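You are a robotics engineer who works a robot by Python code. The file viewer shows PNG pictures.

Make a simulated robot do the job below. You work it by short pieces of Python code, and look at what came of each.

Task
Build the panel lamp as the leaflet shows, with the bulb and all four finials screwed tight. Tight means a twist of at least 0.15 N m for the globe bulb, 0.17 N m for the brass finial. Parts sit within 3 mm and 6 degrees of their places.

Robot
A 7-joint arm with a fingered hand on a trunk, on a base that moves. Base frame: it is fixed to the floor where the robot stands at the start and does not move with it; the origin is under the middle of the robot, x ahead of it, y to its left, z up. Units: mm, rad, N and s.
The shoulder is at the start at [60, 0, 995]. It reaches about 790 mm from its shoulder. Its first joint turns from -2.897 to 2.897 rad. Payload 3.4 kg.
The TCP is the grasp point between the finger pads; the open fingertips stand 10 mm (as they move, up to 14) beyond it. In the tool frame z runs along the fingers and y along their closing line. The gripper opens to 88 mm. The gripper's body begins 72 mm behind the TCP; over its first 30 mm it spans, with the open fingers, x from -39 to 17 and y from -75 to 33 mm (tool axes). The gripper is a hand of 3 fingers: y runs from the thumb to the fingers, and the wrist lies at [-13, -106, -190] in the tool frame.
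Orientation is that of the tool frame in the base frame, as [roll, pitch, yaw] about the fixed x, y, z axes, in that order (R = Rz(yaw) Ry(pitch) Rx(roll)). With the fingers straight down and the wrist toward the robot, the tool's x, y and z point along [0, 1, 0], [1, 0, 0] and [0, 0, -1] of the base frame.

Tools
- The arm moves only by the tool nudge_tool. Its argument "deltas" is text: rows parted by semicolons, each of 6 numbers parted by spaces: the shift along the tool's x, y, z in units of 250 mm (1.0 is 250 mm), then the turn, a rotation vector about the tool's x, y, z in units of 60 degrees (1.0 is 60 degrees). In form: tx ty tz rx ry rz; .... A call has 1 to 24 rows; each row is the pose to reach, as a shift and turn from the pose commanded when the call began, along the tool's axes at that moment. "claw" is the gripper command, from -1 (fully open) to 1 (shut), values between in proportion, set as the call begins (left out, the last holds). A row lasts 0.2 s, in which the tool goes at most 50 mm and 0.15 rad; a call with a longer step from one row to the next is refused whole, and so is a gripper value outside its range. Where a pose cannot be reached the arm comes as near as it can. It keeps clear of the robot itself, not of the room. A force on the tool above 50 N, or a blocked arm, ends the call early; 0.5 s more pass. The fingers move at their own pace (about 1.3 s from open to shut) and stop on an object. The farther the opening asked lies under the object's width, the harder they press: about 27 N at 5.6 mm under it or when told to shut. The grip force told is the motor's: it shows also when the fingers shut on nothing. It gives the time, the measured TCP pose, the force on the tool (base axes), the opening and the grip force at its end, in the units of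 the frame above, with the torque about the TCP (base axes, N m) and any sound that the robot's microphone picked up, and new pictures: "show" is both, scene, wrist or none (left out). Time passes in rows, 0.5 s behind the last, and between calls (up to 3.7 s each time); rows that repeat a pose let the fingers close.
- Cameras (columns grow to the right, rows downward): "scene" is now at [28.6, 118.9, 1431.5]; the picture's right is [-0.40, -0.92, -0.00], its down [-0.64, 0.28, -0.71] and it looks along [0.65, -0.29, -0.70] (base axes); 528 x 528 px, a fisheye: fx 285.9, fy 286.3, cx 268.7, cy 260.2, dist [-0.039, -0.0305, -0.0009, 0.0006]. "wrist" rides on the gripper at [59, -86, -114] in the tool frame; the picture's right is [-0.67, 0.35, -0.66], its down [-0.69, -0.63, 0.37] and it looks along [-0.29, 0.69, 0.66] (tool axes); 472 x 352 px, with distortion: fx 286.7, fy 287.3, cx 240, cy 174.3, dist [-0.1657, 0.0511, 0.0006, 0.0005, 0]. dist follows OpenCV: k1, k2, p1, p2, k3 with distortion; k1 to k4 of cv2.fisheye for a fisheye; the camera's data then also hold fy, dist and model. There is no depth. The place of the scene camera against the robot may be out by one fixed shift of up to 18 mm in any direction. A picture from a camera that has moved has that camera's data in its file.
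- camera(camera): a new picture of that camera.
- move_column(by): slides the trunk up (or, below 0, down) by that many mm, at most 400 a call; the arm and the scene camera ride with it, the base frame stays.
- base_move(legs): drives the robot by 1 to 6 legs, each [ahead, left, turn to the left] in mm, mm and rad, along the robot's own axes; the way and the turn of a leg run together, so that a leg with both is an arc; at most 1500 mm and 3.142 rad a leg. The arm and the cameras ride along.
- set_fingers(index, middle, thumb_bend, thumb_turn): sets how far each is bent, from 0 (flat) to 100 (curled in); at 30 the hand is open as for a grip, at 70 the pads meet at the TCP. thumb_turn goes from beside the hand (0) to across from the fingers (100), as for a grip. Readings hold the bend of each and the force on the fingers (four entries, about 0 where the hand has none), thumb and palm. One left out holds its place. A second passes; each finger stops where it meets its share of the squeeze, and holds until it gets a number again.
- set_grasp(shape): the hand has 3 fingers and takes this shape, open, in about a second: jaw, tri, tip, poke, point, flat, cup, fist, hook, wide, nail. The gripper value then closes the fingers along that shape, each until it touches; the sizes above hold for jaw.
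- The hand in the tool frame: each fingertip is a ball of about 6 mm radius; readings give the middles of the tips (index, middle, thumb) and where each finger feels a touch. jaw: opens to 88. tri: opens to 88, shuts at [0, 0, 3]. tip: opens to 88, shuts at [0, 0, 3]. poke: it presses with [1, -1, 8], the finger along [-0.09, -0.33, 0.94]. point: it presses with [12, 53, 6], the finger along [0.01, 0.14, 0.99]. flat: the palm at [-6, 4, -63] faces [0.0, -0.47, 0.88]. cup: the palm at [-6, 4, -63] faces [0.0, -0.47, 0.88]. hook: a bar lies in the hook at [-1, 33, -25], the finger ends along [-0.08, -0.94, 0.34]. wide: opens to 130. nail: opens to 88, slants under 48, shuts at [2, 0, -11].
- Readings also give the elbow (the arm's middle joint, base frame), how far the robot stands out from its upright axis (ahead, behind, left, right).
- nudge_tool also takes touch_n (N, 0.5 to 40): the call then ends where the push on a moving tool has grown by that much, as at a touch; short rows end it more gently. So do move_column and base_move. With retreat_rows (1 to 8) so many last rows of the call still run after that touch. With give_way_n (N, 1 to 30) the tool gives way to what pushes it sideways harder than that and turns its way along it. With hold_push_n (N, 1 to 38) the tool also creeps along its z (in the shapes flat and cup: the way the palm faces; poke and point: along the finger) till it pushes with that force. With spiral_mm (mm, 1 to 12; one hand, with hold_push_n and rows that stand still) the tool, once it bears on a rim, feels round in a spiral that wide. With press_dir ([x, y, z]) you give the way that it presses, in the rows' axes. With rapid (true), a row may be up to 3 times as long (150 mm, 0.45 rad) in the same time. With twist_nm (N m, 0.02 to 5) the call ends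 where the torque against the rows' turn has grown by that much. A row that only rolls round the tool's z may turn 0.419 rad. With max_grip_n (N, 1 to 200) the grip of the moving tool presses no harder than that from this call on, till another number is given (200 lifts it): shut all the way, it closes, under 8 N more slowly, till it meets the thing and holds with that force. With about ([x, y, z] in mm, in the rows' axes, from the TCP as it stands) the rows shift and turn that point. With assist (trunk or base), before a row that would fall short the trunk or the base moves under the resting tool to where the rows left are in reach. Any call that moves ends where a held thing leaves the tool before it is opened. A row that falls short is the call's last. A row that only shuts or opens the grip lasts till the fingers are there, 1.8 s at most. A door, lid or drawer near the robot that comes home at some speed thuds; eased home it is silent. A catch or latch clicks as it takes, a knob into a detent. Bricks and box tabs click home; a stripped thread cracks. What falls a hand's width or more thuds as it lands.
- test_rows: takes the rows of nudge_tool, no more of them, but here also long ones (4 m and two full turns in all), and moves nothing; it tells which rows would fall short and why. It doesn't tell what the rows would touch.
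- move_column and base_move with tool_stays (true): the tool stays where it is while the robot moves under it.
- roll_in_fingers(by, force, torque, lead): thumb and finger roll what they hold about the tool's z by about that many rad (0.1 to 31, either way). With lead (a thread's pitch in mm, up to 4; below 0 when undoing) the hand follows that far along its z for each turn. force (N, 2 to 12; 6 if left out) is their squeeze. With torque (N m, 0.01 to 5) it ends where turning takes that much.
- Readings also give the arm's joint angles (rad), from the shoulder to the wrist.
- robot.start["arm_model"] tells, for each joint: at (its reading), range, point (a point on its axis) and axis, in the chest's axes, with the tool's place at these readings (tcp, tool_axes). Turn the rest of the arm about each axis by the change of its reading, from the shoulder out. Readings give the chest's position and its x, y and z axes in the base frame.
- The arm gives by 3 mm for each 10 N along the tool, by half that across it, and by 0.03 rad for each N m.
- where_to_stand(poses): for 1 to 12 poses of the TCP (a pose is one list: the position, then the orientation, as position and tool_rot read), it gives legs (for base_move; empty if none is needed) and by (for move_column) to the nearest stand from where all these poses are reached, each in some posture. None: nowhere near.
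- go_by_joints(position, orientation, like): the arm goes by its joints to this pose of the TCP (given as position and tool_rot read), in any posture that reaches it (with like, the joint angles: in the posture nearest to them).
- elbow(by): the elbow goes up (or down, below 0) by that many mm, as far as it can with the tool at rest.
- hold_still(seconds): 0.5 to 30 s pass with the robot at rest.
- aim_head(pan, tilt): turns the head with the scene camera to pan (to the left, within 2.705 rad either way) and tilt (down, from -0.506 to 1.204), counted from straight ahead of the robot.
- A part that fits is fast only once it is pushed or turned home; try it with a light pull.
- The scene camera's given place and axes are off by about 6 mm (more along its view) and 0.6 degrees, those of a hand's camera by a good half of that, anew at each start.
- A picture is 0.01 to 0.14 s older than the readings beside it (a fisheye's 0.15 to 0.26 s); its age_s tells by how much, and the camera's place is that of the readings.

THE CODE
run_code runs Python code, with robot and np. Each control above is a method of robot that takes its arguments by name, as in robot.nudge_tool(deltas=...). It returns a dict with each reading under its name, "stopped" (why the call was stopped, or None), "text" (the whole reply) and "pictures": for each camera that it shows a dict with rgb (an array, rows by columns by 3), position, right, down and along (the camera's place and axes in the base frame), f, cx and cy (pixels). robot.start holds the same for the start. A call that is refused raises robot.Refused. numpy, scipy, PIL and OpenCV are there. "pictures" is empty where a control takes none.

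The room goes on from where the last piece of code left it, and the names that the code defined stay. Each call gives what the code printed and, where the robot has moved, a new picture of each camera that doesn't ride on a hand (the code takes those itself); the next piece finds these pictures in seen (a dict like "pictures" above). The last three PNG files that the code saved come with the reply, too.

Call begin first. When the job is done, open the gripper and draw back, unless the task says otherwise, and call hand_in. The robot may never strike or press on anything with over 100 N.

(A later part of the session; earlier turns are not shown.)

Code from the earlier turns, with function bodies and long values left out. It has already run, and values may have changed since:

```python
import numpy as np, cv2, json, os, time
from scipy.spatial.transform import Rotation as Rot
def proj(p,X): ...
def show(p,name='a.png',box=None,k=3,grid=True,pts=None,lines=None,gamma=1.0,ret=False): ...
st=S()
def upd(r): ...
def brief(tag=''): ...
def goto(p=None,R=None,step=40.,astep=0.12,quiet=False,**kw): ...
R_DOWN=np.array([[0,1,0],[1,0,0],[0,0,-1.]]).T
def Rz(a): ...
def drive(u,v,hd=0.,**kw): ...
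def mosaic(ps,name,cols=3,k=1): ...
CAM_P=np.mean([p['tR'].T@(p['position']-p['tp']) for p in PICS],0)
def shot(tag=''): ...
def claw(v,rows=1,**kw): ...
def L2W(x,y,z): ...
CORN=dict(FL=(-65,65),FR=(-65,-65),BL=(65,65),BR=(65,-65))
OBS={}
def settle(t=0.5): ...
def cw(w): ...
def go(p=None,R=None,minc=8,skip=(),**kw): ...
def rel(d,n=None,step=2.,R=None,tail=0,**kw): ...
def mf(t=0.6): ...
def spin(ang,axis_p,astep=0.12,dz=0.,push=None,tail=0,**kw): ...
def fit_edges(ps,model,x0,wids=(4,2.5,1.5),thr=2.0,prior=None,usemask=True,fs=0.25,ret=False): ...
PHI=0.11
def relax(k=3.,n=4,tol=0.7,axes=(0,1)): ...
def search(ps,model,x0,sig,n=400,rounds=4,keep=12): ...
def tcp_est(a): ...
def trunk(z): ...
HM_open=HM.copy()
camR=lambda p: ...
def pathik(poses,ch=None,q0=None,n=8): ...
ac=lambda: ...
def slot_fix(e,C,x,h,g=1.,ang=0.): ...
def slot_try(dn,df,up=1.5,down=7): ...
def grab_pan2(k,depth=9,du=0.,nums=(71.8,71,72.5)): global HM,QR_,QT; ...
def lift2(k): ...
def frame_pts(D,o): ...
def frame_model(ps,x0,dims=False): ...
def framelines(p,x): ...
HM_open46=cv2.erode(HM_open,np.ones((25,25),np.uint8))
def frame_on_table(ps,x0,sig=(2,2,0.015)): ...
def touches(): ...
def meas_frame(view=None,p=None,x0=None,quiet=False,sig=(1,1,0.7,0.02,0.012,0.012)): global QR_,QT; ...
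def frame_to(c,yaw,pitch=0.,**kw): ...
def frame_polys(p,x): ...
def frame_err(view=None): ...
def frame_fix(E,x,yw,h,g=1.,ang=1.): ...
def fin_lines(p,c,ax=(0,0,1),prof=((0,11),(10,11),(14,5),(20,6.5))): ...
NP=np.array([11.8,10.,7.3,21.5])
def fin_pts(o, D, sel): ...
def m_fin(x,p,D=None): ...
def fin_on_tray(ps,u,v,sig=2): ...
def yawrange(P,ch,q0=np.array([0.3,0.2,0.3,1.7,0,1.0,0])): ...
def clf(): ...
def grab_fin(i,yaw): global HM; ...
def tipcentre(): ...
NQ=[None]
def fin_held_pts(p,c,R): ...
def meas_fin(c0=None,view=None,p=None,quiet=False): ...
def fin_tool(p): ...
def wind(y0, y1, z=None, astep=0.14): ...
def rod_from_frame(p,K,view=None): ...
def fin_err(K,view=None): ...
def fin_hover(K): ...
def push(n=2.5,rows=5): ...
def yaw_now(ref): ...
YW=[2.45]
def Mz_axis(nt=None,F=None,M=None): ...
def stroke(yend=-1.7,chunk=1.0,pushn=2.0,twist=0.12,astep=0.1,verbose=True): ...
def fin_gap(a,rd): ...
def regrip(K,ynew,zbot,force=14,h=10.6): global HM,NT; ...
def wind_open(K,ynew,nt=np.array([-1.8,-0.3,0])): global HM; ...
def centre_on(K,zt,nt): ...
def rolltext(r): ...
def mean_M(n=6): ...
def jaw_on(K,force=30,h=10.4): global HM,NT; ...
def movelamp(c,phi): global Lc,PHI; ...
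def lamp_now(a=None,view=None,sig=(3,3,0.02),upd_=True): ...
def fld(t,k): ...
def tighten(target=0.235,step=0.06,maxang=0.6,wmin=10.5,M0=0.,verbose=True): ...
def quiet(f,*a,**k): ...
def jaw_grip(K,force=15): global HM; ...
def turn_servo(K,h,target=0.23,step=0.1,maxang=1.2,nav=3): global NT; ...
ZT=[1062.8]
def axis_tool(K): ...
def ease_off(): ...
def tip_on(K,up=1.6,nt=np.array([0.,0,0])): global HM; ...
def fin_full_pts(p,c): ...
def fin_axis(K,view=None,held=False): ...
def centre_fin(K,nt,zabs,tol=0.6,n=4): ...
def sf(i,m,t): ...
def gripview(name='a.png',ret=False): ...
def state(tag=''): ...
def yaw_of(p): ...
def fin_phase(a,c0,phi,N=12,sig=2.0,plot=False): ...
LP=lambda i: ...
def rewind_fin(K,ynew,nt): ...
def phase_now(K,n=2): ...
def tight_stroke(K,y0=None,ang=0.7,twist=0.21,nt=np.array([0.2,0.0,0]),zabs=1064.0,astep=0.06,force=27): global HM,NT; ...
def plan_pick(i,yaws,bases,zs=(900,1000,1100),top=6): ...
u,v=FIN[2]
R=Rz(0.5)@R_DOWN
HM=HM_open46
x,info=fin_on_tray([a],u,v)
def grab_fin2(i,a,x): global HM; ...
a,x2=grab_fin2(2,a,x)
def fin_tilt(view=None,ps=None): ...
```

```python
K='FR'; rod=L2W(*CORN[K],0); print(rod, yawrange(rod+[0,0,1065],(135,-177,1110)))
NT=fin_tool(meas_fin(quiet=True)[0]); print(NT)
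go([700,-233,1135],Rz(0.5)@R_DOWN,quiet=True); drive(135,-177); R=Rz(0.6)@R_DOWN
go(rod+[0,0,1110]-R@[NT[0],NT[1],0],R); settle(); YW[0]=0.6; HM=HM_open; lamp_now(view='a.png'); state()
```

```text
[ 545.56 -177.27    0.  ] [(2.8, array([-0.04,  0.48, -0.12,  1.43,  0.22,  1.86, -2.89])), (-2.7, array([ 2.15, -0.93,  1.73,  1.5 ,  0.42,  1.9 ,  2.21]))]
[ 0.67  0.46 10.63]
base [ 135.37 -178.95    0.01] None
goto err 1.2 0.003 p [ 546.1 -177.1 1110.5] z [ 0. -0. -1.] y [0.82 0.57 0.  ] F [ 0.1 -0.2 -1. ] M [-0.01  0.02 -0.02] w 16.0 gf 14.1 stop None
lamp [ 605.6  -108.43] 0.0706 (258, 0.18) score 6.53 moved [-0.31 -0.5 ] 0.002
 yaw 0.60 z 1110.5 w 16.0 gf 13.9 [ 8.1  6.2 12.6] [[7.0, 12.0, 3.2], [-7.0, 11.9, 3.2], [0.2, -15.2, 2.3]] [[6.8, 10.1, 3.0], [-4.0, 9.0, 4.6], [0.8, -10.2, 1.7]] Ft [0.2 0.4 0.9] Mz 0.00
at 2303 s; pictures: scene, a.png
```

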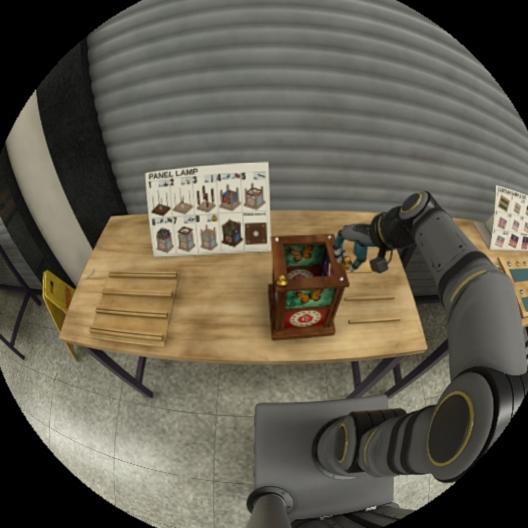

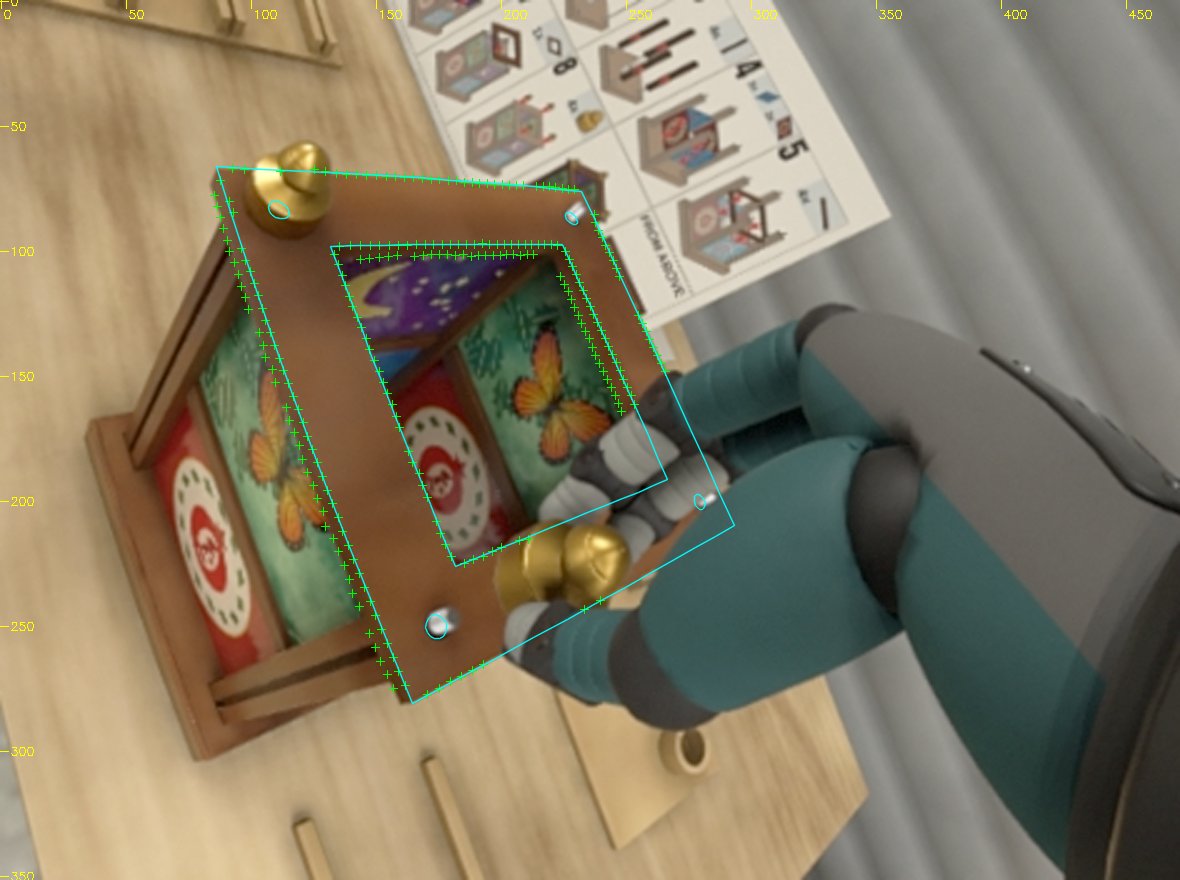

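```python
def rod_direct(K,a=None,view=None,rr=3.0,hh=5.5):
    a=shot('rod') if a is None else a; rd,pts=quiet(rod_from_frame,a,K); o=a['position']-rd; az=np.arctan2(o[1],o[0]); X=[];T=[]
    def arc(z,th): X.append(np.c_[rr*np.cos(th),rr*np.sin(th),0*th+z]); T.append(np.c_[-np.sin(th),np.cos(th),0*th])
    arc(0,az+np.linspace(-1.5,1.5,14)); arc(hh,az+np.pi+np.linspace(-1.5,1.5,14))
    for sg in(-1,1):
        th=az+sg*np.pi/2; zz=np.linspace(0.1,0.9,6)*hh; X.append(np.c_[0*zz+rr*np.cos(th),0*zz+rr*np.sin(th),zz]); T.append(np.tile([0,0,1.],(6,1)))
    X=np.concatenate(X);T=np.concatenate(T); m=lambda y,p:(X+[y[0],y[1],rd[2]],T); y,s_=search([a],m,rd[:2],[0.7,0.7],n=80)
    y,info,E=fit_edges([a],m,y,wids=(1.3,1.1),usemask=False,ret=True,prior=[2,2],thr=1.2); c=np.r_[y,rd[2]]; uv=proj(a,c)[0]
    print('frame says',rd,len(pts),'direct - frame',c[:2]-rd[:2],info)
    im=show(a,'x.png',box=(uv[0]-18,uv[1]-20,uv[0]+24,uv[1]+18),k=12,gamma=0.7,pts=E[0][1][E[0][3]],lines=fin_lines(a,c,prof=((0,rr),(hh,rr)))+fin_lines(a,rd,prof=((0,0.2),)),ret=True)
    return c-rd,im
ims=[]
go(rod+[0,0,1092]-st.R@[NT[0],NT[1],0],st.R,quiet=True,minc=-50); settle(); d,im=rod_direct(K); ims.append(im)
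wind(0.6,1.6); settle(); d,im=rod_direct(K); ims.append(im)
wind(1.6,2.5); YW[0]=2.5; settle(); d,im=rod_direct(K); ims.append(im); state(); print(st.q)
mosaic(ims,'b.png',cols=3); a=shot('v'); show(a,'a.png',k=2,gamma=0.7,lines=framelines(a,np.r_[L2W(0,0,1053),PHI,0,0]))
```

```text
frame says [ 545.63 -177.58 1052.31] 114 direct - frame [0.92 0.65] (36, 0.1)
frame says [ 545.99 -177.38 1052.41] 146 direct - frame [0.5  0.94] (27, 0.11)
frame says [ 545.97 -177.4  1052.21] 57 direct - frame [0.54 1.26] (36, 0.14)
 yaw 2.50 z 1090.1 w 15.9 gf 13.5 [ 8.5  5.1 12.8] [[6.4, 14.7, 3.1], [-7.8, 12.0, 2.6], [0.5, -14.9, 1.5]] [[6.9, 11.0, 2.6], [-6.5, 8.7, 3.1], [0.8, -11.0, 1.9]] Ft [0.1 0.3 0.8] Mz 0.00  
[ 0.05  0.42 -0.09  1.42  0.34  1.87 -2.64]
at 2309 s; pictures: scene, b.png, a.png
```

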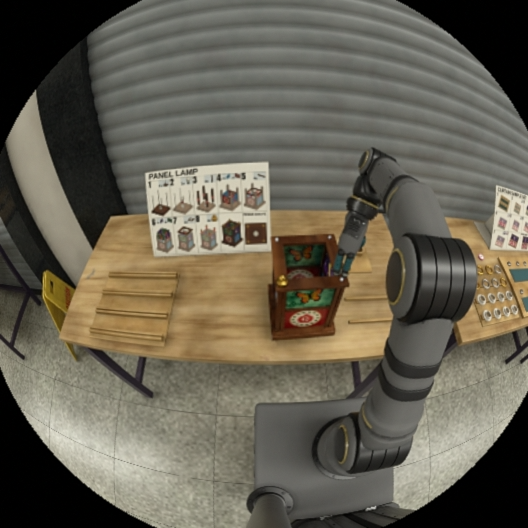

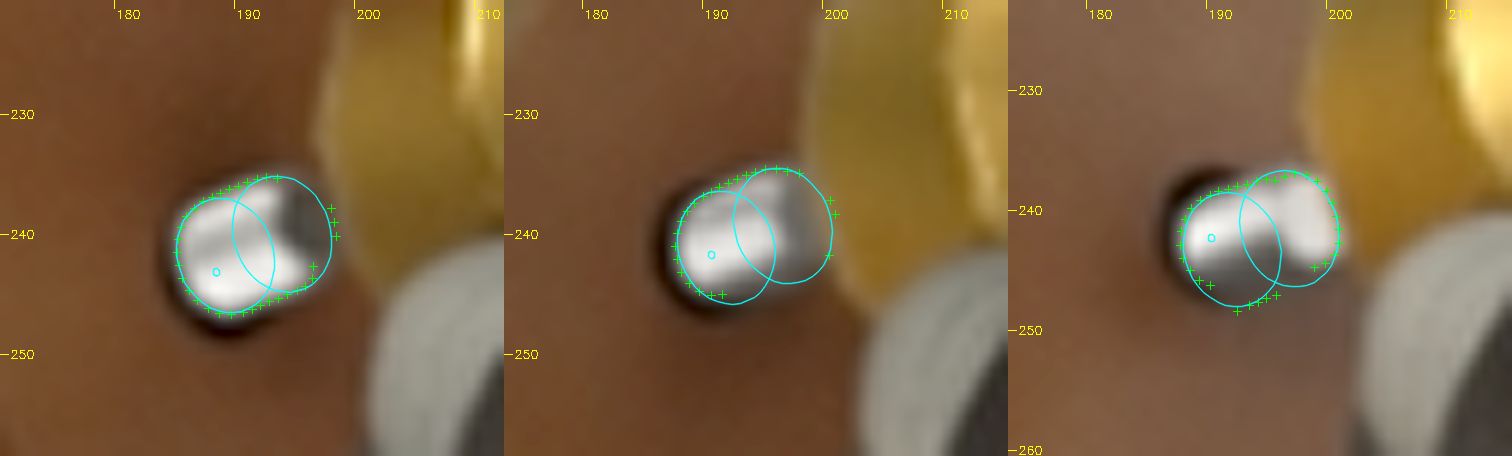

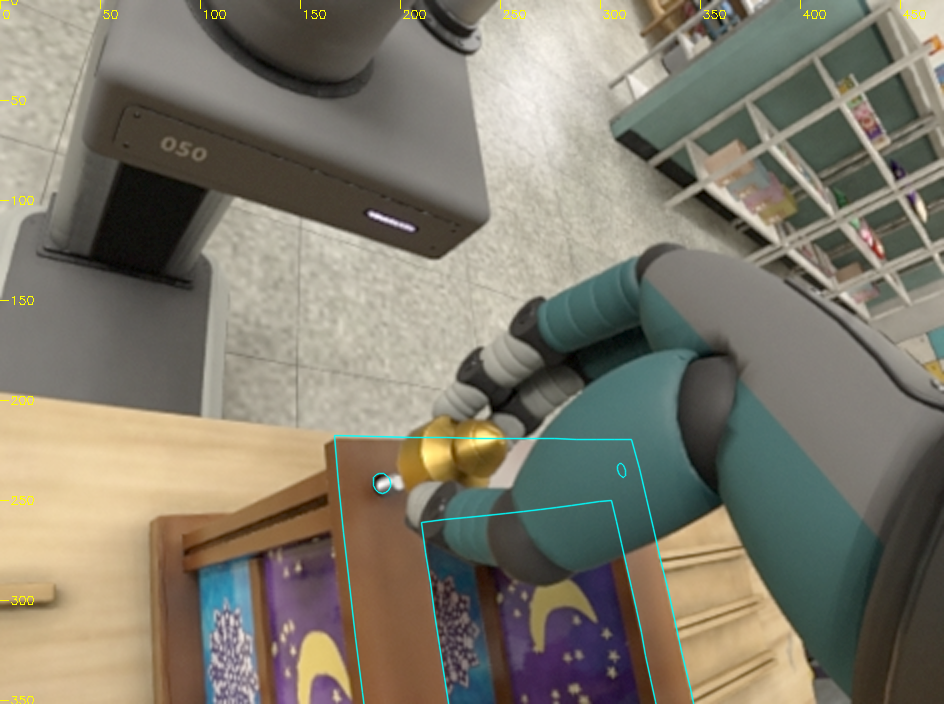

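```python
ROFF={'FR':np.array([0.55,1.1,0])}
def fin_err(K,view=None):
    p,c=meas_fin(quiet=True); tc,_=tipcentre(); t=fin_tool(p); c2=c+p['tR']@np.r_[np.clip(tc-t[:2],-1.5,1.5)*0.25,0]
    rd,pts=quiet(rod_from_frame,p,K); rd=rd+ROFF[K]; e=c2-rd; print('   in tool',t,'tips',tc,'err',e,len(pts),'z',st.p[2])
    if view: show(p,view,box=(150,195,270,285),k=8,gamma=0.6,pts=pts,lines=fin_lines(p,c,prof=((0,NP[0]),(NP[1],NP[0]),(27.5,0.3)))+fin_lines(p,rd,prof=((0,3),(5.5,3))))
    return e,rd
HM=HM_open; e,rd=fin_hover(K); NT=fin_tool(meas_fin(quiet=True)[0]); z0=st.p[2]
r=rel([0,0,-8],step=0.5,touch_n=2); state(); print('sank',z0-st.p[2]); e,rd=fin_err(K,view='a.png')
```

```text
in tool [ 0.75  1.12 10.68] tips [1.79 0.23] err [-0.57 -1.57 27.35] 56 z 1090.0999999999997
   in tool [ 0.9   1.29 10.61] tips [1.79 0.23] err [-0.09 -1.19 13.96] 51 z 1077.4999999999998
   in tool [ 0.92  1.23 10.61] tips [1.79 0.23] err [ 0.59 -0.39  8.09] 52 z 1071.1999999999998
   in tool [ 0.85  1.32 10.57] tips [1.79 0.23] err [-0.78  0.31  8.62] 53 z 1071.5999999999997
   in tool [ 1.12  1.23 10.67] tips [ 0.15 -0.28] err [ 0.58 -0.26  8.47] 50 z 1071.1999999999998
   in tool [ 1.23  1.02 10.66] tips [ 0.15 -0.23] err [0.47 0.15 8.78] 48 z 1071.4999999999998
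 yaw 2.50 z 1071.3 w 14.9 gf 13.9 [ 8.4  4.6 12.1] [[6.5, 12.9, 3.1], [-7.8, 12.0, 2.6], [-1.2, -14.7, 1.7]] [[5.5, 9.4, 3.2], [-6.6, 8.4, 2.3], [0.1, -10.6, 2.4]] Ft [0.7 0.2 0.8] Mz 0.03 stopped in row 7: the force on the tool changed by as much as was asked; the commanded pos 
sank 0.20000000000004547
   in tool [ 0.83  0.75 10.58] tips [ 0.15 -0.2 ] err [ 0.31 -0.03  6.66] 52 z 1071.2999999999997
at 2316 s; pictures: scene, a.png
```

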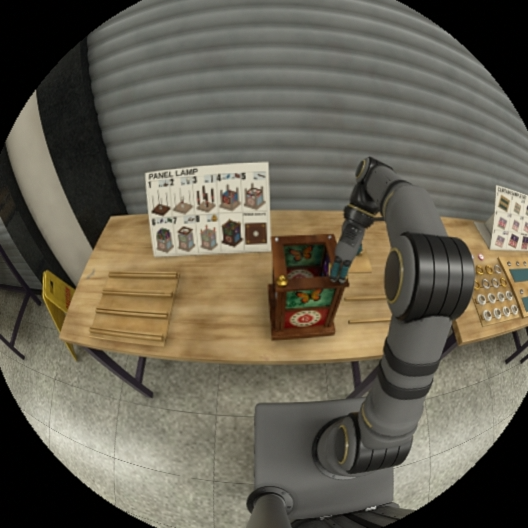

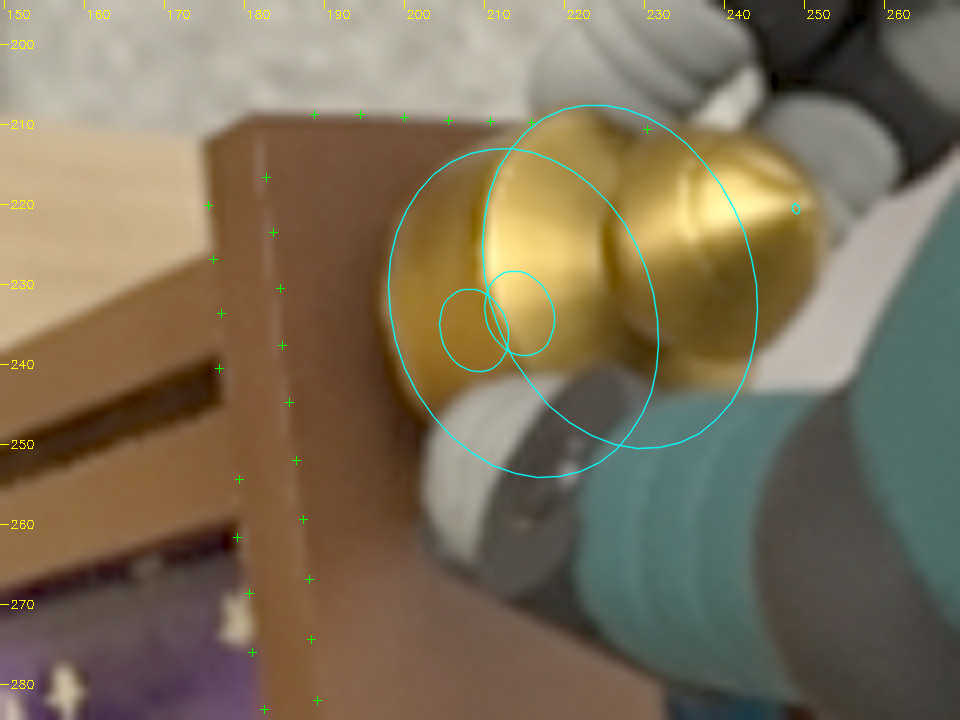

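```python
push(2.5,6); state(); e,rd=fin_err(K); print(mf()); push(3,6); state(); e,rd=fin_err(K,view='a.png'); print(mf())
```

```text
yaw 2.50 z 1066.3 w 15.0 gf 14.7 [ 9.1  4.4 12.7] [[6.5, 12.9, 3.1], [-7.1, 11.7, 2.9], [0.1, -15.1, 2.0]] [[6.4, 11.1, 3.3], [-5.2, 8.8, 3.6], [0.7, -11.1, 2.3]] Ft [ 1.7  0.4 -3.8] Mz 0.05  
   in tool [ 0.94  0.85 10.55] tips [ 0.83 -0.54] err [ 0.1  -0.8   3.77] 49 z 1066.2999999999997
[-1.26 -0.97  4.77]
 yaw 2.50 z 1066.5 w 15.4 gf 13.5 [ 9.5  4.7 12.2] [[6.5, 12.9, 3.1], [-7.1, 11.7, 2.9], [0.1, -15.1, 2.0]] [[7.2, 10.2, 3.2], [-4.7, 9.0, 4.2], [1.3, -10.8, 1.0]] Ft [ 0.5  1.9 -1.8] Mz 0.04  
   in tool [ 1.29  1.03 10.61] tips [ 0.83 -0.54] err [-0.19 -0.6   3.68] 51 z 1066.4999999999998
[-1.63  0.92  1.37]
at 2320 s; pictures: scene, a.png
```

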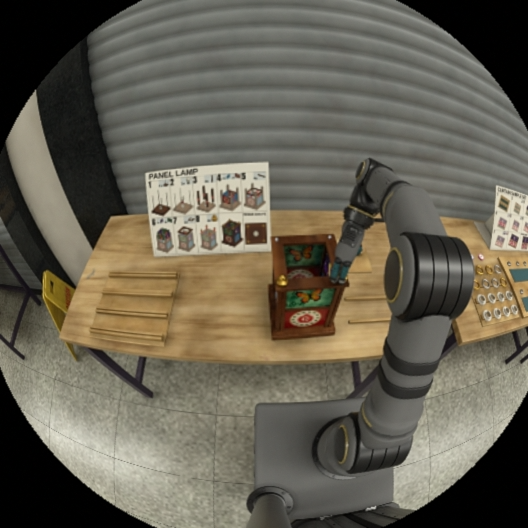

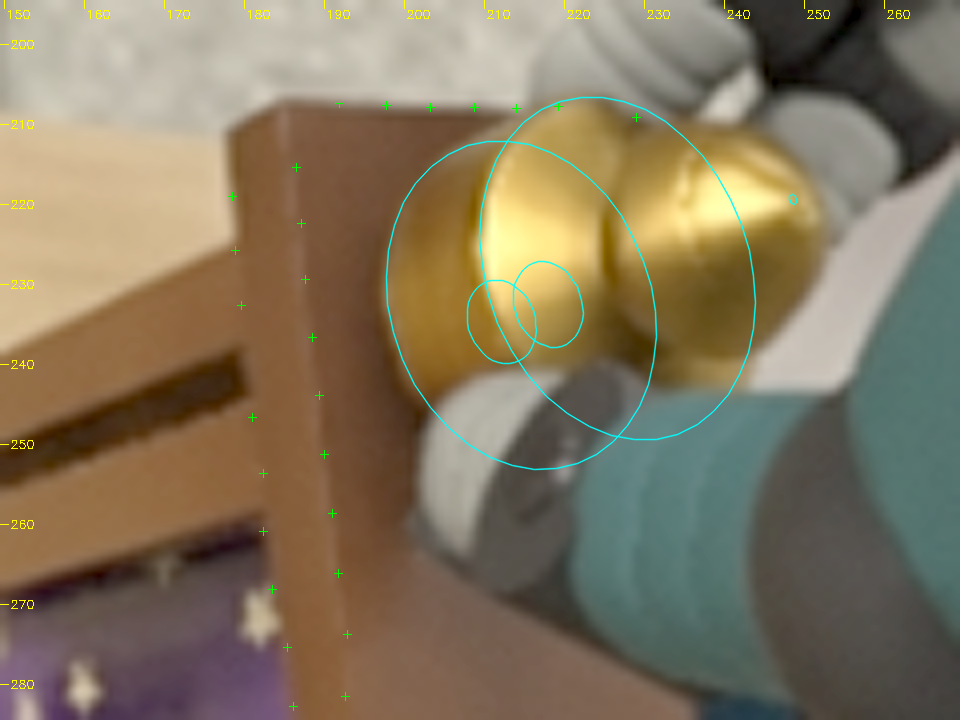

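```python
def stroke2(K,yend=-2.3,chunk=0.8,pushn=2.0,twist=0.1,astep=0.1):
    global NT
    while YW[0]-yend>0.05:
        ang=-min(chunk,YW[0]-yend); ax=st.p+st.R@[NT[0],NT[1],0]
        r=spin(ang,ax,astep=astep,push=pushn,twist_nm=twist); YW[0]=yaw_now(YW[0]+ang/2)
        p,c=meas_fin(quiet=True); t=fin_tool(p); rd,pts=quiet(rod_from_frame,p,K)
        print('yaw %.2f z %.1f'%(YW[0],st.p[2]),'Ft',(st.R.T@st.F).round(1),'Mz %.3f'%Mz_axis(),'fin in tool',t.round(1),'err',(c-rd-ROFF[K]).round(1),'w',st.w,np.array(r['finger forces'])[[0,1,4]],(r.get('stopped') or '')[:110],r.get('sound',''))
        if r.get('stopped') or abs(t[0])>3 or st.w<12.5: return r
        NT=0.5*NT+0.5*np.r_[t[0]-0.3,t[1]-0.5,t[2]]
        if np.hypot(*st.F[:2])>1.8: quiet(relax,k=4,tol=1.2,n=2)
    return None
relax(k=4,tol=1.0,n=2); NT=np.array([0.7,0.3,10.6]); YW[0]=yaw_now(2.5); r=stroke2(K,yend=0.1)
```

```text
relaxed [-0.01 -0.64  3.12] [ 546.33 -176.28 1066.3 ]
yaw 1.71 z 1066.2 Ft [-1.2 -0.9 -0.9] Mz 0.030 fin in tool [ 0.4  0.4 10.5] err [-0.   0.2  3. ] w 15.7 [ 8.2  4.3 13.5]  
yaw 0.91 z 1065.8 Ft [-1.7 -1.  -3.2] Mz 0.050 fin in tool [ 0.6  0.6 10.5] err [1.2 1.  2.2] w 15.1 [ 8.9  4.3 13.3]  
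yaw 0.10 z 1066.0 Ft [-1.7 -1.7 -0.7] Mz 0.010 fin in tool [ 0.8  0.6 10.6] err [ 0.8 -0.2  2.3] w 15.8 [ 7.2  5.1 12.9]
at 2334 s; pictures: scene
```

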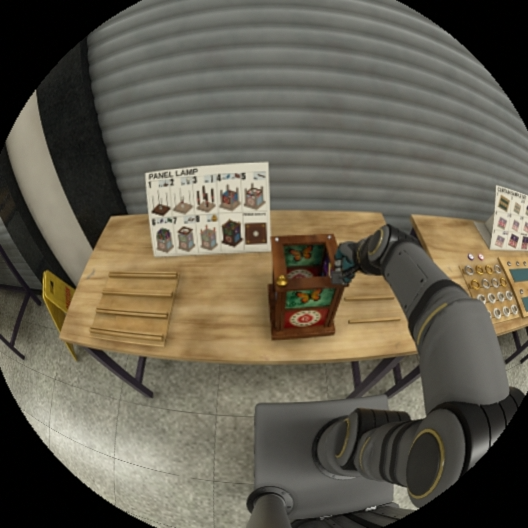

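```python
r=stroke2(K,yend=-2.2); print(st.q)
if r is None:
    z0=st.p[2]; r=rel([0,0,3],step=0.4,touch_n=4.0); state('pull'); print(st.p[2]-z0, mf())
```

```text
yaw -0.70 z 1065.7 Ft [-1.7  0.2  0.1] Mz 0.040 fin in tool [ 1.7  0.7 10.7] err [ 0.5 -0.8  2.7] w 15.7 [ 8.2  5.4 13.3]  
yaw -1.50 z 1065.6 Ft [-4.  -0.7 -1.1] Mz 0.020 fin in tool [ 1.   1.  10.5] err [ 0.2 -0.9  2.7] w 15.8 [ 7.6  5.9 13.7]  
yaw -2.20 z 1065.0 Ft [-2.2 -0.7 -3.2] Mz 0.030 fin in tool [ 0.4  1.5 10.6] err [-1.8 -0.4  1.2] w 15.3 [ 7.4  5.2 13.3]  
[ 1.93 -0.87  1.68  1.65  0.24  1.64  1.87]
pull yaw -2.20 z 1065.5 w 15.2 gf 14.1 [ 8.   4.1 12.2] [[7.3, 13.5, 2.6], [-6.8, 11.9, 3.2], [0.0, -15.1, 2.7]] [[6.2, 10.7, 3.3], [-5.2, 9.5, 3.1], [1.3, -10.6, 2.9]] Ft [-0.9 -1.5  0.3] Mz -0.01 stopped in row 8: the force on the tool changed by as much as was asked; the commanded pos 
0.2999999999999545 [-0.02  0.55 -0.52]
at 2348 s; pictures: scene
```

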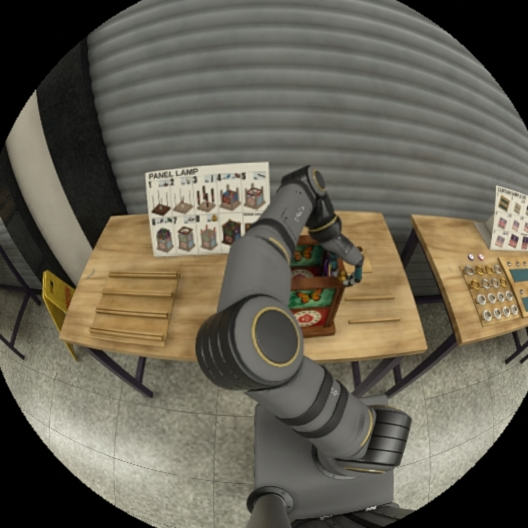

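```python
z0=st.p[2]; r=rel([0,0,2.5],step=0.4,touch_n=2.5); state('pull'); print(st.p[2]-z0, mf(), mf()); fin_err(K)
```

```text
pull yaw -2.20 z 1065.4 w 15.0 gf 14.3 [ 8.2  4.2 12.2] [[7.1, 15.0, 3.0], [-6.8, 11.9, 3.2], [0.0, -15.1, 2.7]] [[5.8, 10.5, 2.9], [-5.3, 8.9, 3.7], [1.4, -11.2, 1.9]] Ft [ 0.4  0.6 -0.7] Mz -0.02 stopped in row 4: the force on the tool changed by as much as was asked; the commanded pos 
0.0 [ 0.34  0.31 -0.02] [ 0.62 -0.16  0.02]
   in tool [ 1.09  1.28 10.68] tips [2.97 0.09] err [-1.08 -0.14  1.71] 29 z 1065.4999999999998
at 2350 s; pictures: scene
```

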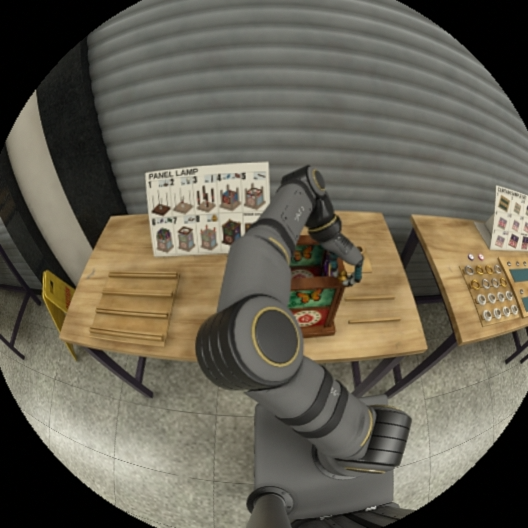

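```python
for i in range(2):
    r=rel([0,0,1.0],n=2,tail=2); F=(mf()+mf())/2; print(st.p[2],F)
    if F[2]<-2: break
fin_err(K)
```

```text
1066.4999999999998 [-0.61 -0.09 -2.44]
   in tool [ 1.16  1.18 10.67] tips [3.23 0.03] err [-0.24 -0.88  2.92] 69 z 1066.4999999999998
at 2352 s; pictures: scene
```

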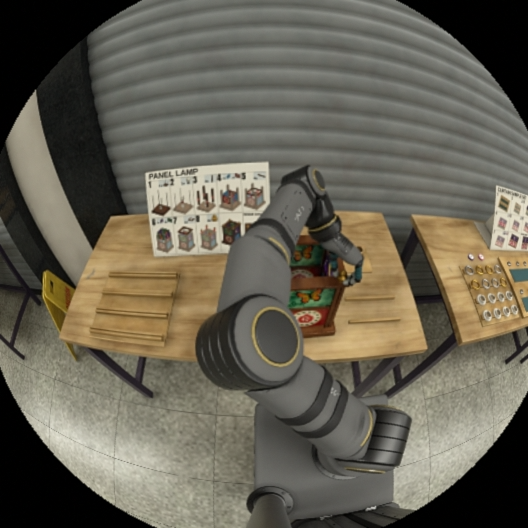

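```python
ROFF['FL']=np.array([1.6,0.7,0])
def fin_axis(K,view=None,held=False,gap=0.):
    a=shot('rod'); rd,pts=quiet(rod_from_frame,a,K); rd=rd+ROFF.get(K,0); c0=rd+[0,0,gap]
    X,T=fin_held_pts(a,c0,np.eye(3)) if held else fin_full_pts(a,c0)
    m=lambda y,p:(X+[y[0],y[1],c0[2]],T); y,s_=search([a],m,rd[:2],[1,1],n=120)
    y,info,E=fit_edges([a],m,y,wids=(1.6,1.2),usemask=False,ret=True,prior=[2,2],thr=1.2); c=np.r_[y,rd[2]]
    out=[]; hh=st.p[2]-ZT[0]+10.0
    for q in(rd,c):
        t=a['tR'].T@(q-tcp_est(a)); ray=t-CAM_P; t=t+0.6*(hh-t[2])*ray/ray[2]; t[2]=hh; out.append(t)
    if view: show(a,view,box=(180,185,280,275),k=9,gamma=0.6,pts=E[0][1][E[0][3]],lines=fin_lines(a,c+[0,0,gap],prof=((0,NP[0]),(NP[1],NP[0]),(27.5,0.3))))
    return out[0],out[1],len(pts),info
def centre_fin(K,nt,zabs,tol=0.6,n=4,gap=0.):
    for i in range(n):
        tf,tc,npt,info=fin_axis(K,gap=gap); wc=0.7 if gap==0 else 0.35; t=wc*tc+(1-wc)*tf if np.linalg.norm(tc-tf)<3.5 and info[0]>30 else tf
        print('   frame',tf.round(1),npt,'finial',tc.round(1),info,'z',st.p[2].round(1))
        d=st.R@(t-nt); d[2]=zabs-st.p[2]
        if np.abs(d).max()<tol or i==n-1: break
        r=rel(d*(1 if np.abs(d).max()>2 else 0.8),n=max(2,int(np.abs(d).max()/2)),tail=2,touch_n=3)
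    return t
def to_tip(K,ynew,gap):
    global HM
    claw(cw(42),rows=5); HM=HM_open46; rel([0,0,8],n=3); rod=L2W(*CORN[K],0)+ROFF[K]; y0=YW[0]; n=max(1,int(np.ceil(abs(ynew-y0)/1.1))); z=st.p[2]
    for i in range(1,n+1):
        r=goto(rod+[0,0,z],Rz(y0+(ynew-y0)*i/n)@R_DOWN,astep=0.14,quiet=True,touch_n=4)
        if r.get('stopped'): brief(); raise RuntimeError('touched while winding')
    YW[0]=yaw_now(ynew); lamp_now(); rel([0,0,6],n=2); upd(robot.set_grasp(shape='tip')); claw(cw(36),rows=6,max_grip_n=200)
    return centre_fin(K,np.zeros(3),1063.7+gap,n=5,gap=gap)
rel([0,0,-1],n=1); to_tip(K,0.9,2.8); print(fin_axis(K,view='a.png',gap=2.8))
```

```text
lamp [ 605.83 -108.68] 0.0710 (176, 0.2) score 7.20 moved [ 0.23 -0.24] 0.000
   frame [-0.5 -1.3 25.2] 93 finial [ 0.  -0.8 25.2] (77, 0.24) z 1078.0
   frame [-0.1  0.1 14.6] 88 finial [ 0.6  0.5 14.6] (88, 0.25) z 1067.4
   frame [-0.3  0.4 14. ] 86 finial [-0.  1. 14.] (90, 0.29) z 1066.8
(array([-0.29,  0.43, 14.  ]), array([ 0.01,  1.02, 14.  ]), 86, (91, 0.33))
at 2370 s; pictures: scene, a.png
```

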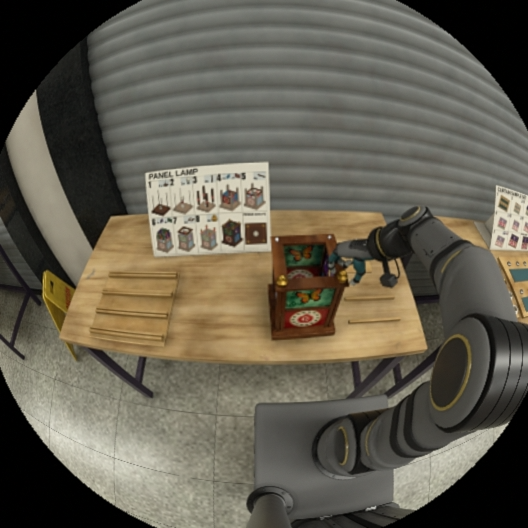

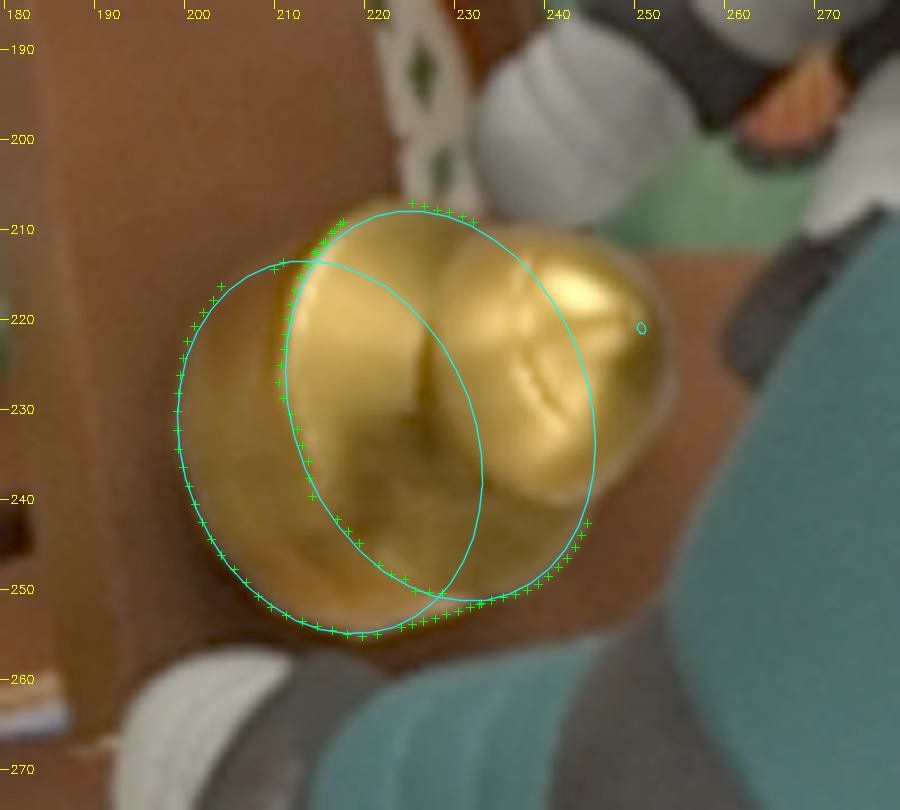

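```python
r=upd(robot.roll_in_fingers(by=9.4,force=8,torque=0.06,lead=1.0)); rolltext(r); print(fin_axis(K,gap=1.4))
```

```text
position: [436.3, -374.2, 1065.9] | force: [-0.1, 0.0, 0.0] | mean force: [0.92, 0.61, 0.15] | moment: [0.01, 0.02, 0.02] | grip_width: 24.5 | gripper_force: 0.0 | finger forces: [0.0, 0.0, 0.0, 0.0, 0.0, 0.1] | fingertips: [[5.7, 19.6, 4.4], [-7.0, -1.9, -44.1], [-5.8, -19.7, 2.2]] | fingers rolled: 9.407 | strokes: 14
(array([-0.52, -0.12, 13.1 ]), array([ 0.37,  0.61, 13.1 ]), 87, (82, 0.2))
at 2401 s; pictures: scene
```

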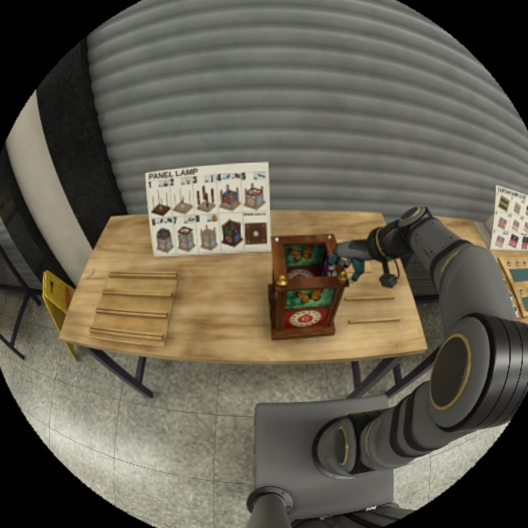

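```python
rel([0,0,1065.2-st.p[2]],n=1,tail=1)
r=upd(robot.roll_in_fingers(by=12,force=8,torque=0.06,lead=1.0)); rolltext(r); print(fin_axis(K,gap=0,view='a.png')); a=shot('g'); rd,_=rod_from_frame(a,K); print(fin_gap(a,rd+ROFF[K]))
```

```text
position: [436.7, -373.3, 1063.4] | force: [0.1, -0.4, 0.6] | mean force: [1.0, 0.18, -0.11] | moment: [0.01, -0.03, 0.0] | grip_width: 27.1 | gripper_force: 0.0 | finger forces: [0.0, 0.1, 0.0, 0.1, 0.0, 0.1] | fingertips: [[0.0, 19.1, 4.6], [-7.1, -2.2, -42.5], [1.2, -20.3, 2.2]] | fingers rolled: 9.529 | strokes: 13 | stopped: the twist at the wrist rose to the torque asked for
(array([-0.45, -0.13, 10.6 ]), array([ 0.68,  0.41, 10.6 ]), 92, (72, 0.24))
rod FR [ 544.99 -179.26 1054.82    0.08] off [-0.62 -1.14  1.82] (96, 0.15)
(-1.87, (29, 0.47))
at 2430 s; pictures: scene, a.png
```

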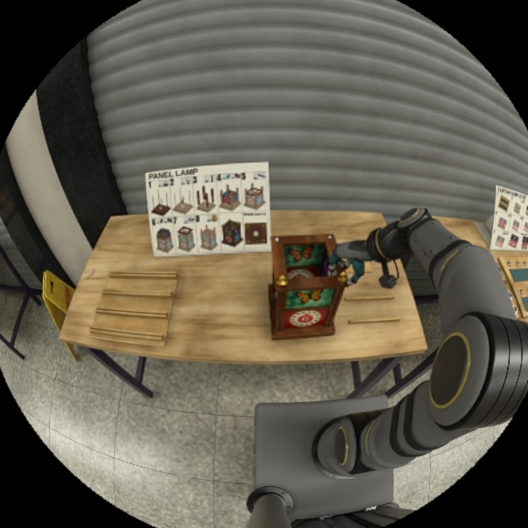

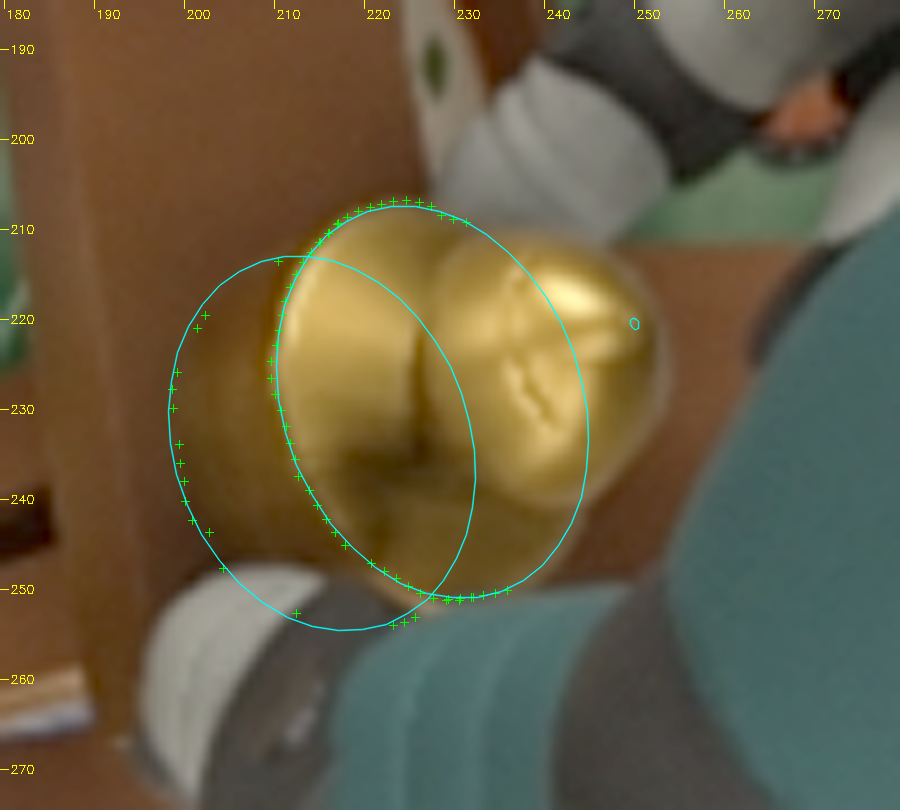

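```python
def to_tri(K):
    global HM
    claw(cw(36),rows=3); rel([0,0,14],n=4); upd(robot.set_grasp(shape='tri')); claw(cw(42),rows=6,max_grip_n=15); HM=HM_open46
OBS['mfinFR']=(L2W(*CORN['FR'],1058),L2W(*CORN['FR'],1071),12)
to_tri(K); r=tight_stroke(K,y0=1.4,ang=0.6,twist=0.21,nt=np.array([0.7,0.2,0]))
```

```text
frame [-0.9 -3.1 29.1] 85 finial [ 0.6 -0.6 29.1] (84, 0.15) z 1081.9
   frame [-0.4 -1.4 11.2] 78 finial [ 1.5  1.8 11.2] (89, 0.24) z 1064.0
   frame [ 0.4  1.3 11.3] 74 finial [ 1.8  2.8 11.3] (85, 0.28) z 1064.1
   frame [ 0.1  1.8 12.1] 90 finial [ 0.7  1.7 12.1] (83, 0.28) z 1064.9
   frame [ 1.1 -0.  10.1] 93 finial [ 1.2 -0.3 10.1] (78, 0.31) z 1062.9
 yaw 1.40 z 1062.6 w 15.4 gf 10.6 [5.1 4.3 8.2] [[6.9, 12.5, 2.6], [-8.0, 10.4, 1.9], [0.1, -13.9, 2.1]] [[5.9, 9.8, 3.2], [-6.4, 7.4, 2.1], [0.8, -12.6, 1.9]] Ft [-0.6  1.   0.6] Mz 0.01  
    [ 0.99 -0.32  9.8 ] [ 1.73 -0.32  9.8 ]
 yaw 1.40 z 1063.8 w 11.6 gf 17.3 [ 8.9  9.3 15.9] [[8.0, 11.8, 3.5], [-8.0, 10.7, 3.4], [-0.6, -13.8, 2.0]] [[7.1, 8.5, 3.4], [-5.5, 7.8, 5.7], [0.0, -11.9, 1.5]] Ft [-2.3  1.8  0. ] Mz -0.04  
    [ 1.13 -0.26 11.  ] [ 1.93 -0.42 11.  ]
END yaw 0.80 z 1065.7 w 6.0 gf 3.9 [ 6.6 11.7 16.5] [[9.2, 11.8, 3.7], [-8.3, -1.0, -2.3], [-3.3, -5.0, 0.1]] [[9.1, 12.8, 3.9], [-5.3, -2.4, 0.8], [-3.4, -4.7, 2.8]] Ft [-6.5 -0.7 -5.2] Mz 0.00  
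   turned -0.60 None ['moment: [-0.09, 0.02, 0.0]']
phase [(0.32, 0.06), (0.32, 0.07)] -> [(0.14, 0.03), (0.15, 0.03)] [ 7.56  0.06 13.5 ]
lamp [ 603.79 -109.2 ] 0.0531 (197, 0.2) score 7.40 moved [-2.05 -0.52] -0.018
at 2452 s; pictures: scene
```

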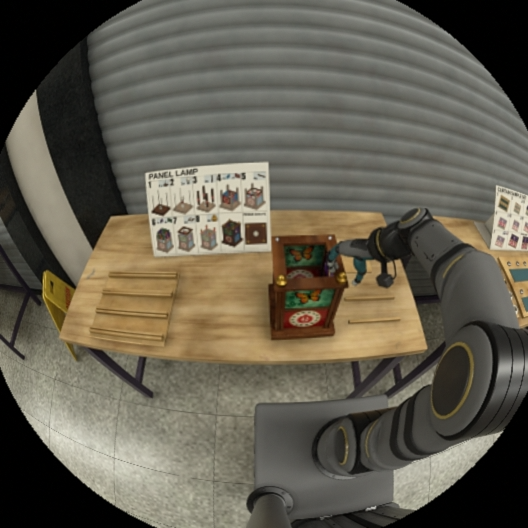

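```python
rel([0,0,4],n=2); t=centre_fin(K,np.array([0.2,0.1,0]),1066,n=4)
r=rel([0,0,-6],step=0.5,touch_n=2); state('down'); zt=st.p[2]; print(fin_axis(K))
for dz in (1.0,2.5,4.0,6,8,10.5):
    t=quiet(centre_fin,K,np.array([0.2,0.1,0]),zt+dz,n=3) if dz<5 else rel([0,0,zt+dz-st.p[2]],n=1,tail=1)
    claw(cw(4),rows=7,max_grip_n=9); upd(robot.hold_still(seconds=0.5)); state('dz %.1f'%dz); claw(cw(40),rows=4)
```

```text
frame [ 3.8 -1.3 13.3] 90 finial [ 3.9 -1.1 13.3] (72, 0.22) z 1066.1
   frame [ 0.6 -0.5 13.4] 90 finial [ 0.7 -0.4 13.4] (73, 0.15) z 1066.2
   frame [ 2.3 -0.2 14.5] 39 finial [-0.6  1.3 14.5] (68, 0.16) z 1067.3
   frame [-0.7 -0.3 12.2] 90 finial [-0.3 -0.2 12.2] (73, 0.14) z 1065.0
down yaw 0.80 z 1062.3 w 43.1 gf 0.1 [0.1 0.  0. ] [[7.5, 26.6, 2.8], [-7.0, 28.7, 3.2], [0.4, -28.3, 2.4]]  Ft [ 0.8  2.2 -5.1] Mz 0.01  
(array([-0.71, -0.15,  9.5 ]), array([-0.4 ,  0.08,  9.5 ]), 91, (69, 0.18))
dz 1.0 yaw 0.80 z 1063.5 w 11.1 gf 9.0 [4.3 6.2 7.3] [[8.0, 9.0, 2.6], [-7.5, 11.1, 4.7], [-1.3, -11.7, 1.5]] [[7.5, 10.2, 2.8], [-3.9, 9.5, 8.5], [-0.6, -10.8, 1.0]] Ft [-4.7  2.9 -1.1] Mz 0.01  
dz 2.5 yaw 0.80 z 1065.1 w 13.3 gf 8.8 [5.8 4.2 7.2] [[8.3, 12.5, 3.9], [-7.3, 11.7, 2.3], [-0.5, -14.4, 2.3]] [[6.4, 11.0, 3.4], [-4.2, 10.0, 6.4], [-0.7, -11.3, 2.5]] Ft [-1.2  1.9 -0.2] Mz 0.02  
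dz 4.0 yaw 0.80 z 1066.1 w 16.7 gf 8.4 [3.9 4.4 7.8] [[7.1, 15.2, 3.3], [-7.1, 13.4, 4.0], [-0.7, -16.0, 1.7]] [[5.2, 10.7, 2.1], [-4.6, 10.1, 2.8], [0.4, -12.7, 2.4]] Ft [-0.6 -0.5 -0.5] Mz -0.01  
dz 6.0 yaw 0.80 z 1071.2 w 13.5 gf 8.5 [3.2 5.6 7.5] [[6.7, 9.7, 3.6], [-6.9, 11.8, 3.2], [0.4, -11.9, 2.2]] [[5.7, 8.0, 5.5], [-4.9, 9.9, 7.9], [0.1, -9.3, 2.4]] Ft [-0.7  1.1 -4.8] Mz 0.00  
dz 8.0 yaw 0.80 z 1071.6 w 12.8 gf 8.5 [6.5 4.6 7.6] [[6.6, 9.2, 3.1], [-8.1, 11.6, 3.7], [0.3, -11.6, 1.6]] [[6.4, 7.9, 6.3], [-4.8, 8.7, 7.8], [0.2, -9.9, 2.0]] Ft [-1.1  2.4 -5.5] Mz 0.00  
dz 10.5 yaw 0.80 z 1071.6 w 11.2 gf 8.9 [4.7 7.8 7.5] [[6.9, 9.0, 3.5], [-6.4, 10.6, 2.5], [0.4, -12.7, 2.5]] [[6.1, 7.1, 4.6], [-4.1, 8.9, 8.7], [1.0, -9.4, 1.6]] Ft [-1.3  2.6 -2.9] Mz -0.02
at 2495 s; pictures: scene
```

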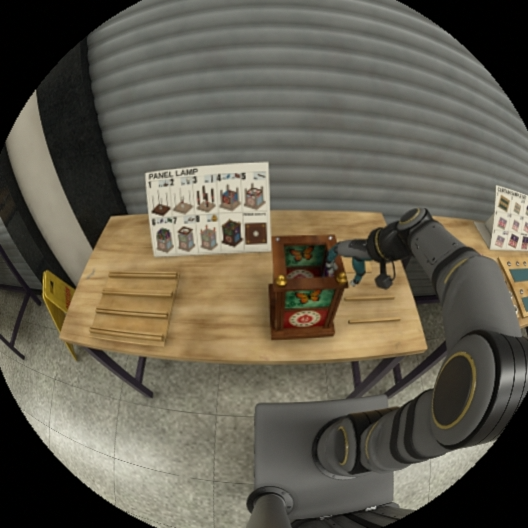

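```python
lamp_now(); res=[]
for y in (0.8,0.8,0.93,1.06,1.19,1.32,1.45,1.58,1.71):
    R=Rz(y)@R_DOWN; ax=st.p+st.R@[0.2,0.1,0]; goto([ax[0],ax[1],1064.8]-R@[0.2,0.1,0],R,quiet=True,touch_n=4); YW[0]=y
    t=quiet(centre_fin,K,np.array([0.2,0.1,0]),1064.8,n=3,tol=0.7)
    claw(cw(6),rows=7,max_grip_n=9); state('t %.1f %.1f'%tuple(t[:2])); res.append((y,st.p[2],st.w)); claw(cw(40),rows=4)
print(phase_now(K,2),PHI)
```

```text
lamp [ 604.4 -108.2] 0.0476 (189, 0.2) score 7.56 moved [0.61 1.  ] -0.006
t 0.7 -0.0 yaw 0.80 z 1063.8 w 18.2 gf 9.0 [4.3 2.2 7.7] [[6.5, 13.8, 3.4], [-8.4, 13.0, 2.5], [-0.7, -15.3, 2.0]] [[5.9, 10.3, 2.7], [-6.0, 10.2, 1.8], [1.2, -11.7, 1.4]] Ft [0.6 0.2 0.1] Mz 0.01  
t 0.2 0.1 yaw 0.80 z 1063.6 w 15.3 gf 9.3 [5.1 4.4 8.1] [[8.5, 13.2, 4.6], [-6.7, 12.4, 3.3], [0.0, -15.8, 1.8]] [[7.1, 10.2, 3.7], [-5.5, 8.8, 2.9], [1.3, -11.8, 1.6]] Ft [0.5 1.3 1.1] Mz 0.01  
t 0.8 0.4 yaw 0.93 z 1063.4 w 16.4 gf 9.0 [5.4 3.6 7. ] [[6.3, 14.1, 3.3], [-7.0, 12.5, 2.8], [0.4, -15.2, 1.7]] [[6.5, 10.5, 3.5], [-4.3, 9.6, 2.4], [-0.2, -11.4, -0.5]] Ft [-0.9  1.7  0.3] Mz -0.01  
goto err 3.1 0.002 p [ 544.9 -175.7 1066.1] z [-0. -0. -1.] y [ 0.49  0.87 -0.  ] F [-0.5  0.1 -0.4] M [-0.02 -0.01 -0.04] w 40.7 gf 0.0 stop None
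t -0.1 0.1 yaw 1.06 z 1064.8 w 17.0 gf 9.1 [5.  3.5 8. ] [[8.2, 13.4, 2.9], [-6.9, 13.4, 3.3], [-1.0, -15.9, 1.7]] [[7.1, 11.3, 3.6], [-4.5, 8.7, 2.3], [-0.3, -11.9, 1.8]] Ft [-1.   0.5 -0. ] Mz -0.03  
t -0.6 -0.3 yaw 1.19 z 1064.7 w 19.8 gf 9.1 [4.  3.1 7.9] [[6.5, 14.5, 3.2], [-6.6, 14.6, 2.4], [0.4, -15.8, 1.7]] [[4.5, 10.4, 2.9], [-5.2, 10.8, 2.2], [-0.1, -11.7, 1.3]] Ft [ 1.6 -1.5 -0. ] Mz 0.03  
t -0.4 0.9 yaw 1.32 z 1064.7 w 20.8 gf 8.9 [3.7 2.5 7.2] [[6.8, 14.5, 3.1], [-7.9, 14.9, 2.1], [0.6, -14.7, 2.3]] [[4.7, 12.0, 1.8], [-6.2, 10.1, 1.7], [0.4, -10.7, 0.7]] Ft [ 1.5 -1.9 -0.1] Mz 0.02  
t 0.0 0.8 yaw 1.44 z 1064.4 w 18.8 gf 8.9 [3.6 4.4 6.5] [[6.9, 14.0, 2.5], [-7.0, 14.2, 3.8], [-0.1, -15.7, 1.8]] [[5.2, 10.4, 1.7], [-5.5, 10.8, 3.4], [-0.3, -10.7, 2.1]] Ft [0.5 0.5 0.6] Mz 0.03  
t -0.0 0.3 yaw 1.58 z 1065.9 w 17.0 gf 8.8 [4.4 3.6 7.3] [[6.7, 13.6, 4.1], [-6.6, 13.2, 3.3], [0.4, -16.2, 1.8]] [[5.4, 10.4, 3.3], [-5.1, 10.4, 1.3], [-0.2, -12.1, 1.6]] Ft [-0.9  0.2  0. ] Mz 0.04  
t 0.4 0.6 yaw 1.70 z 1063.8 w 14.9 gf 8.7 [5.9 3.6 8.8] [[8.2, 14.0, 4.3], [-7.8, 12.9, 2.9], [0.0, -16.3, 3.3]] [[7.7, 9.8, 4.0], [-4.9, 9.3, 1.7], [0.7, -11.7, 1.4]] Ft [-2.1  1.6  0.1] Mz -0.01  
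[(0.14, 0.07), (0.16, 0.07)] 0.0476036995276784
at 2551 s; pictures: scene
```

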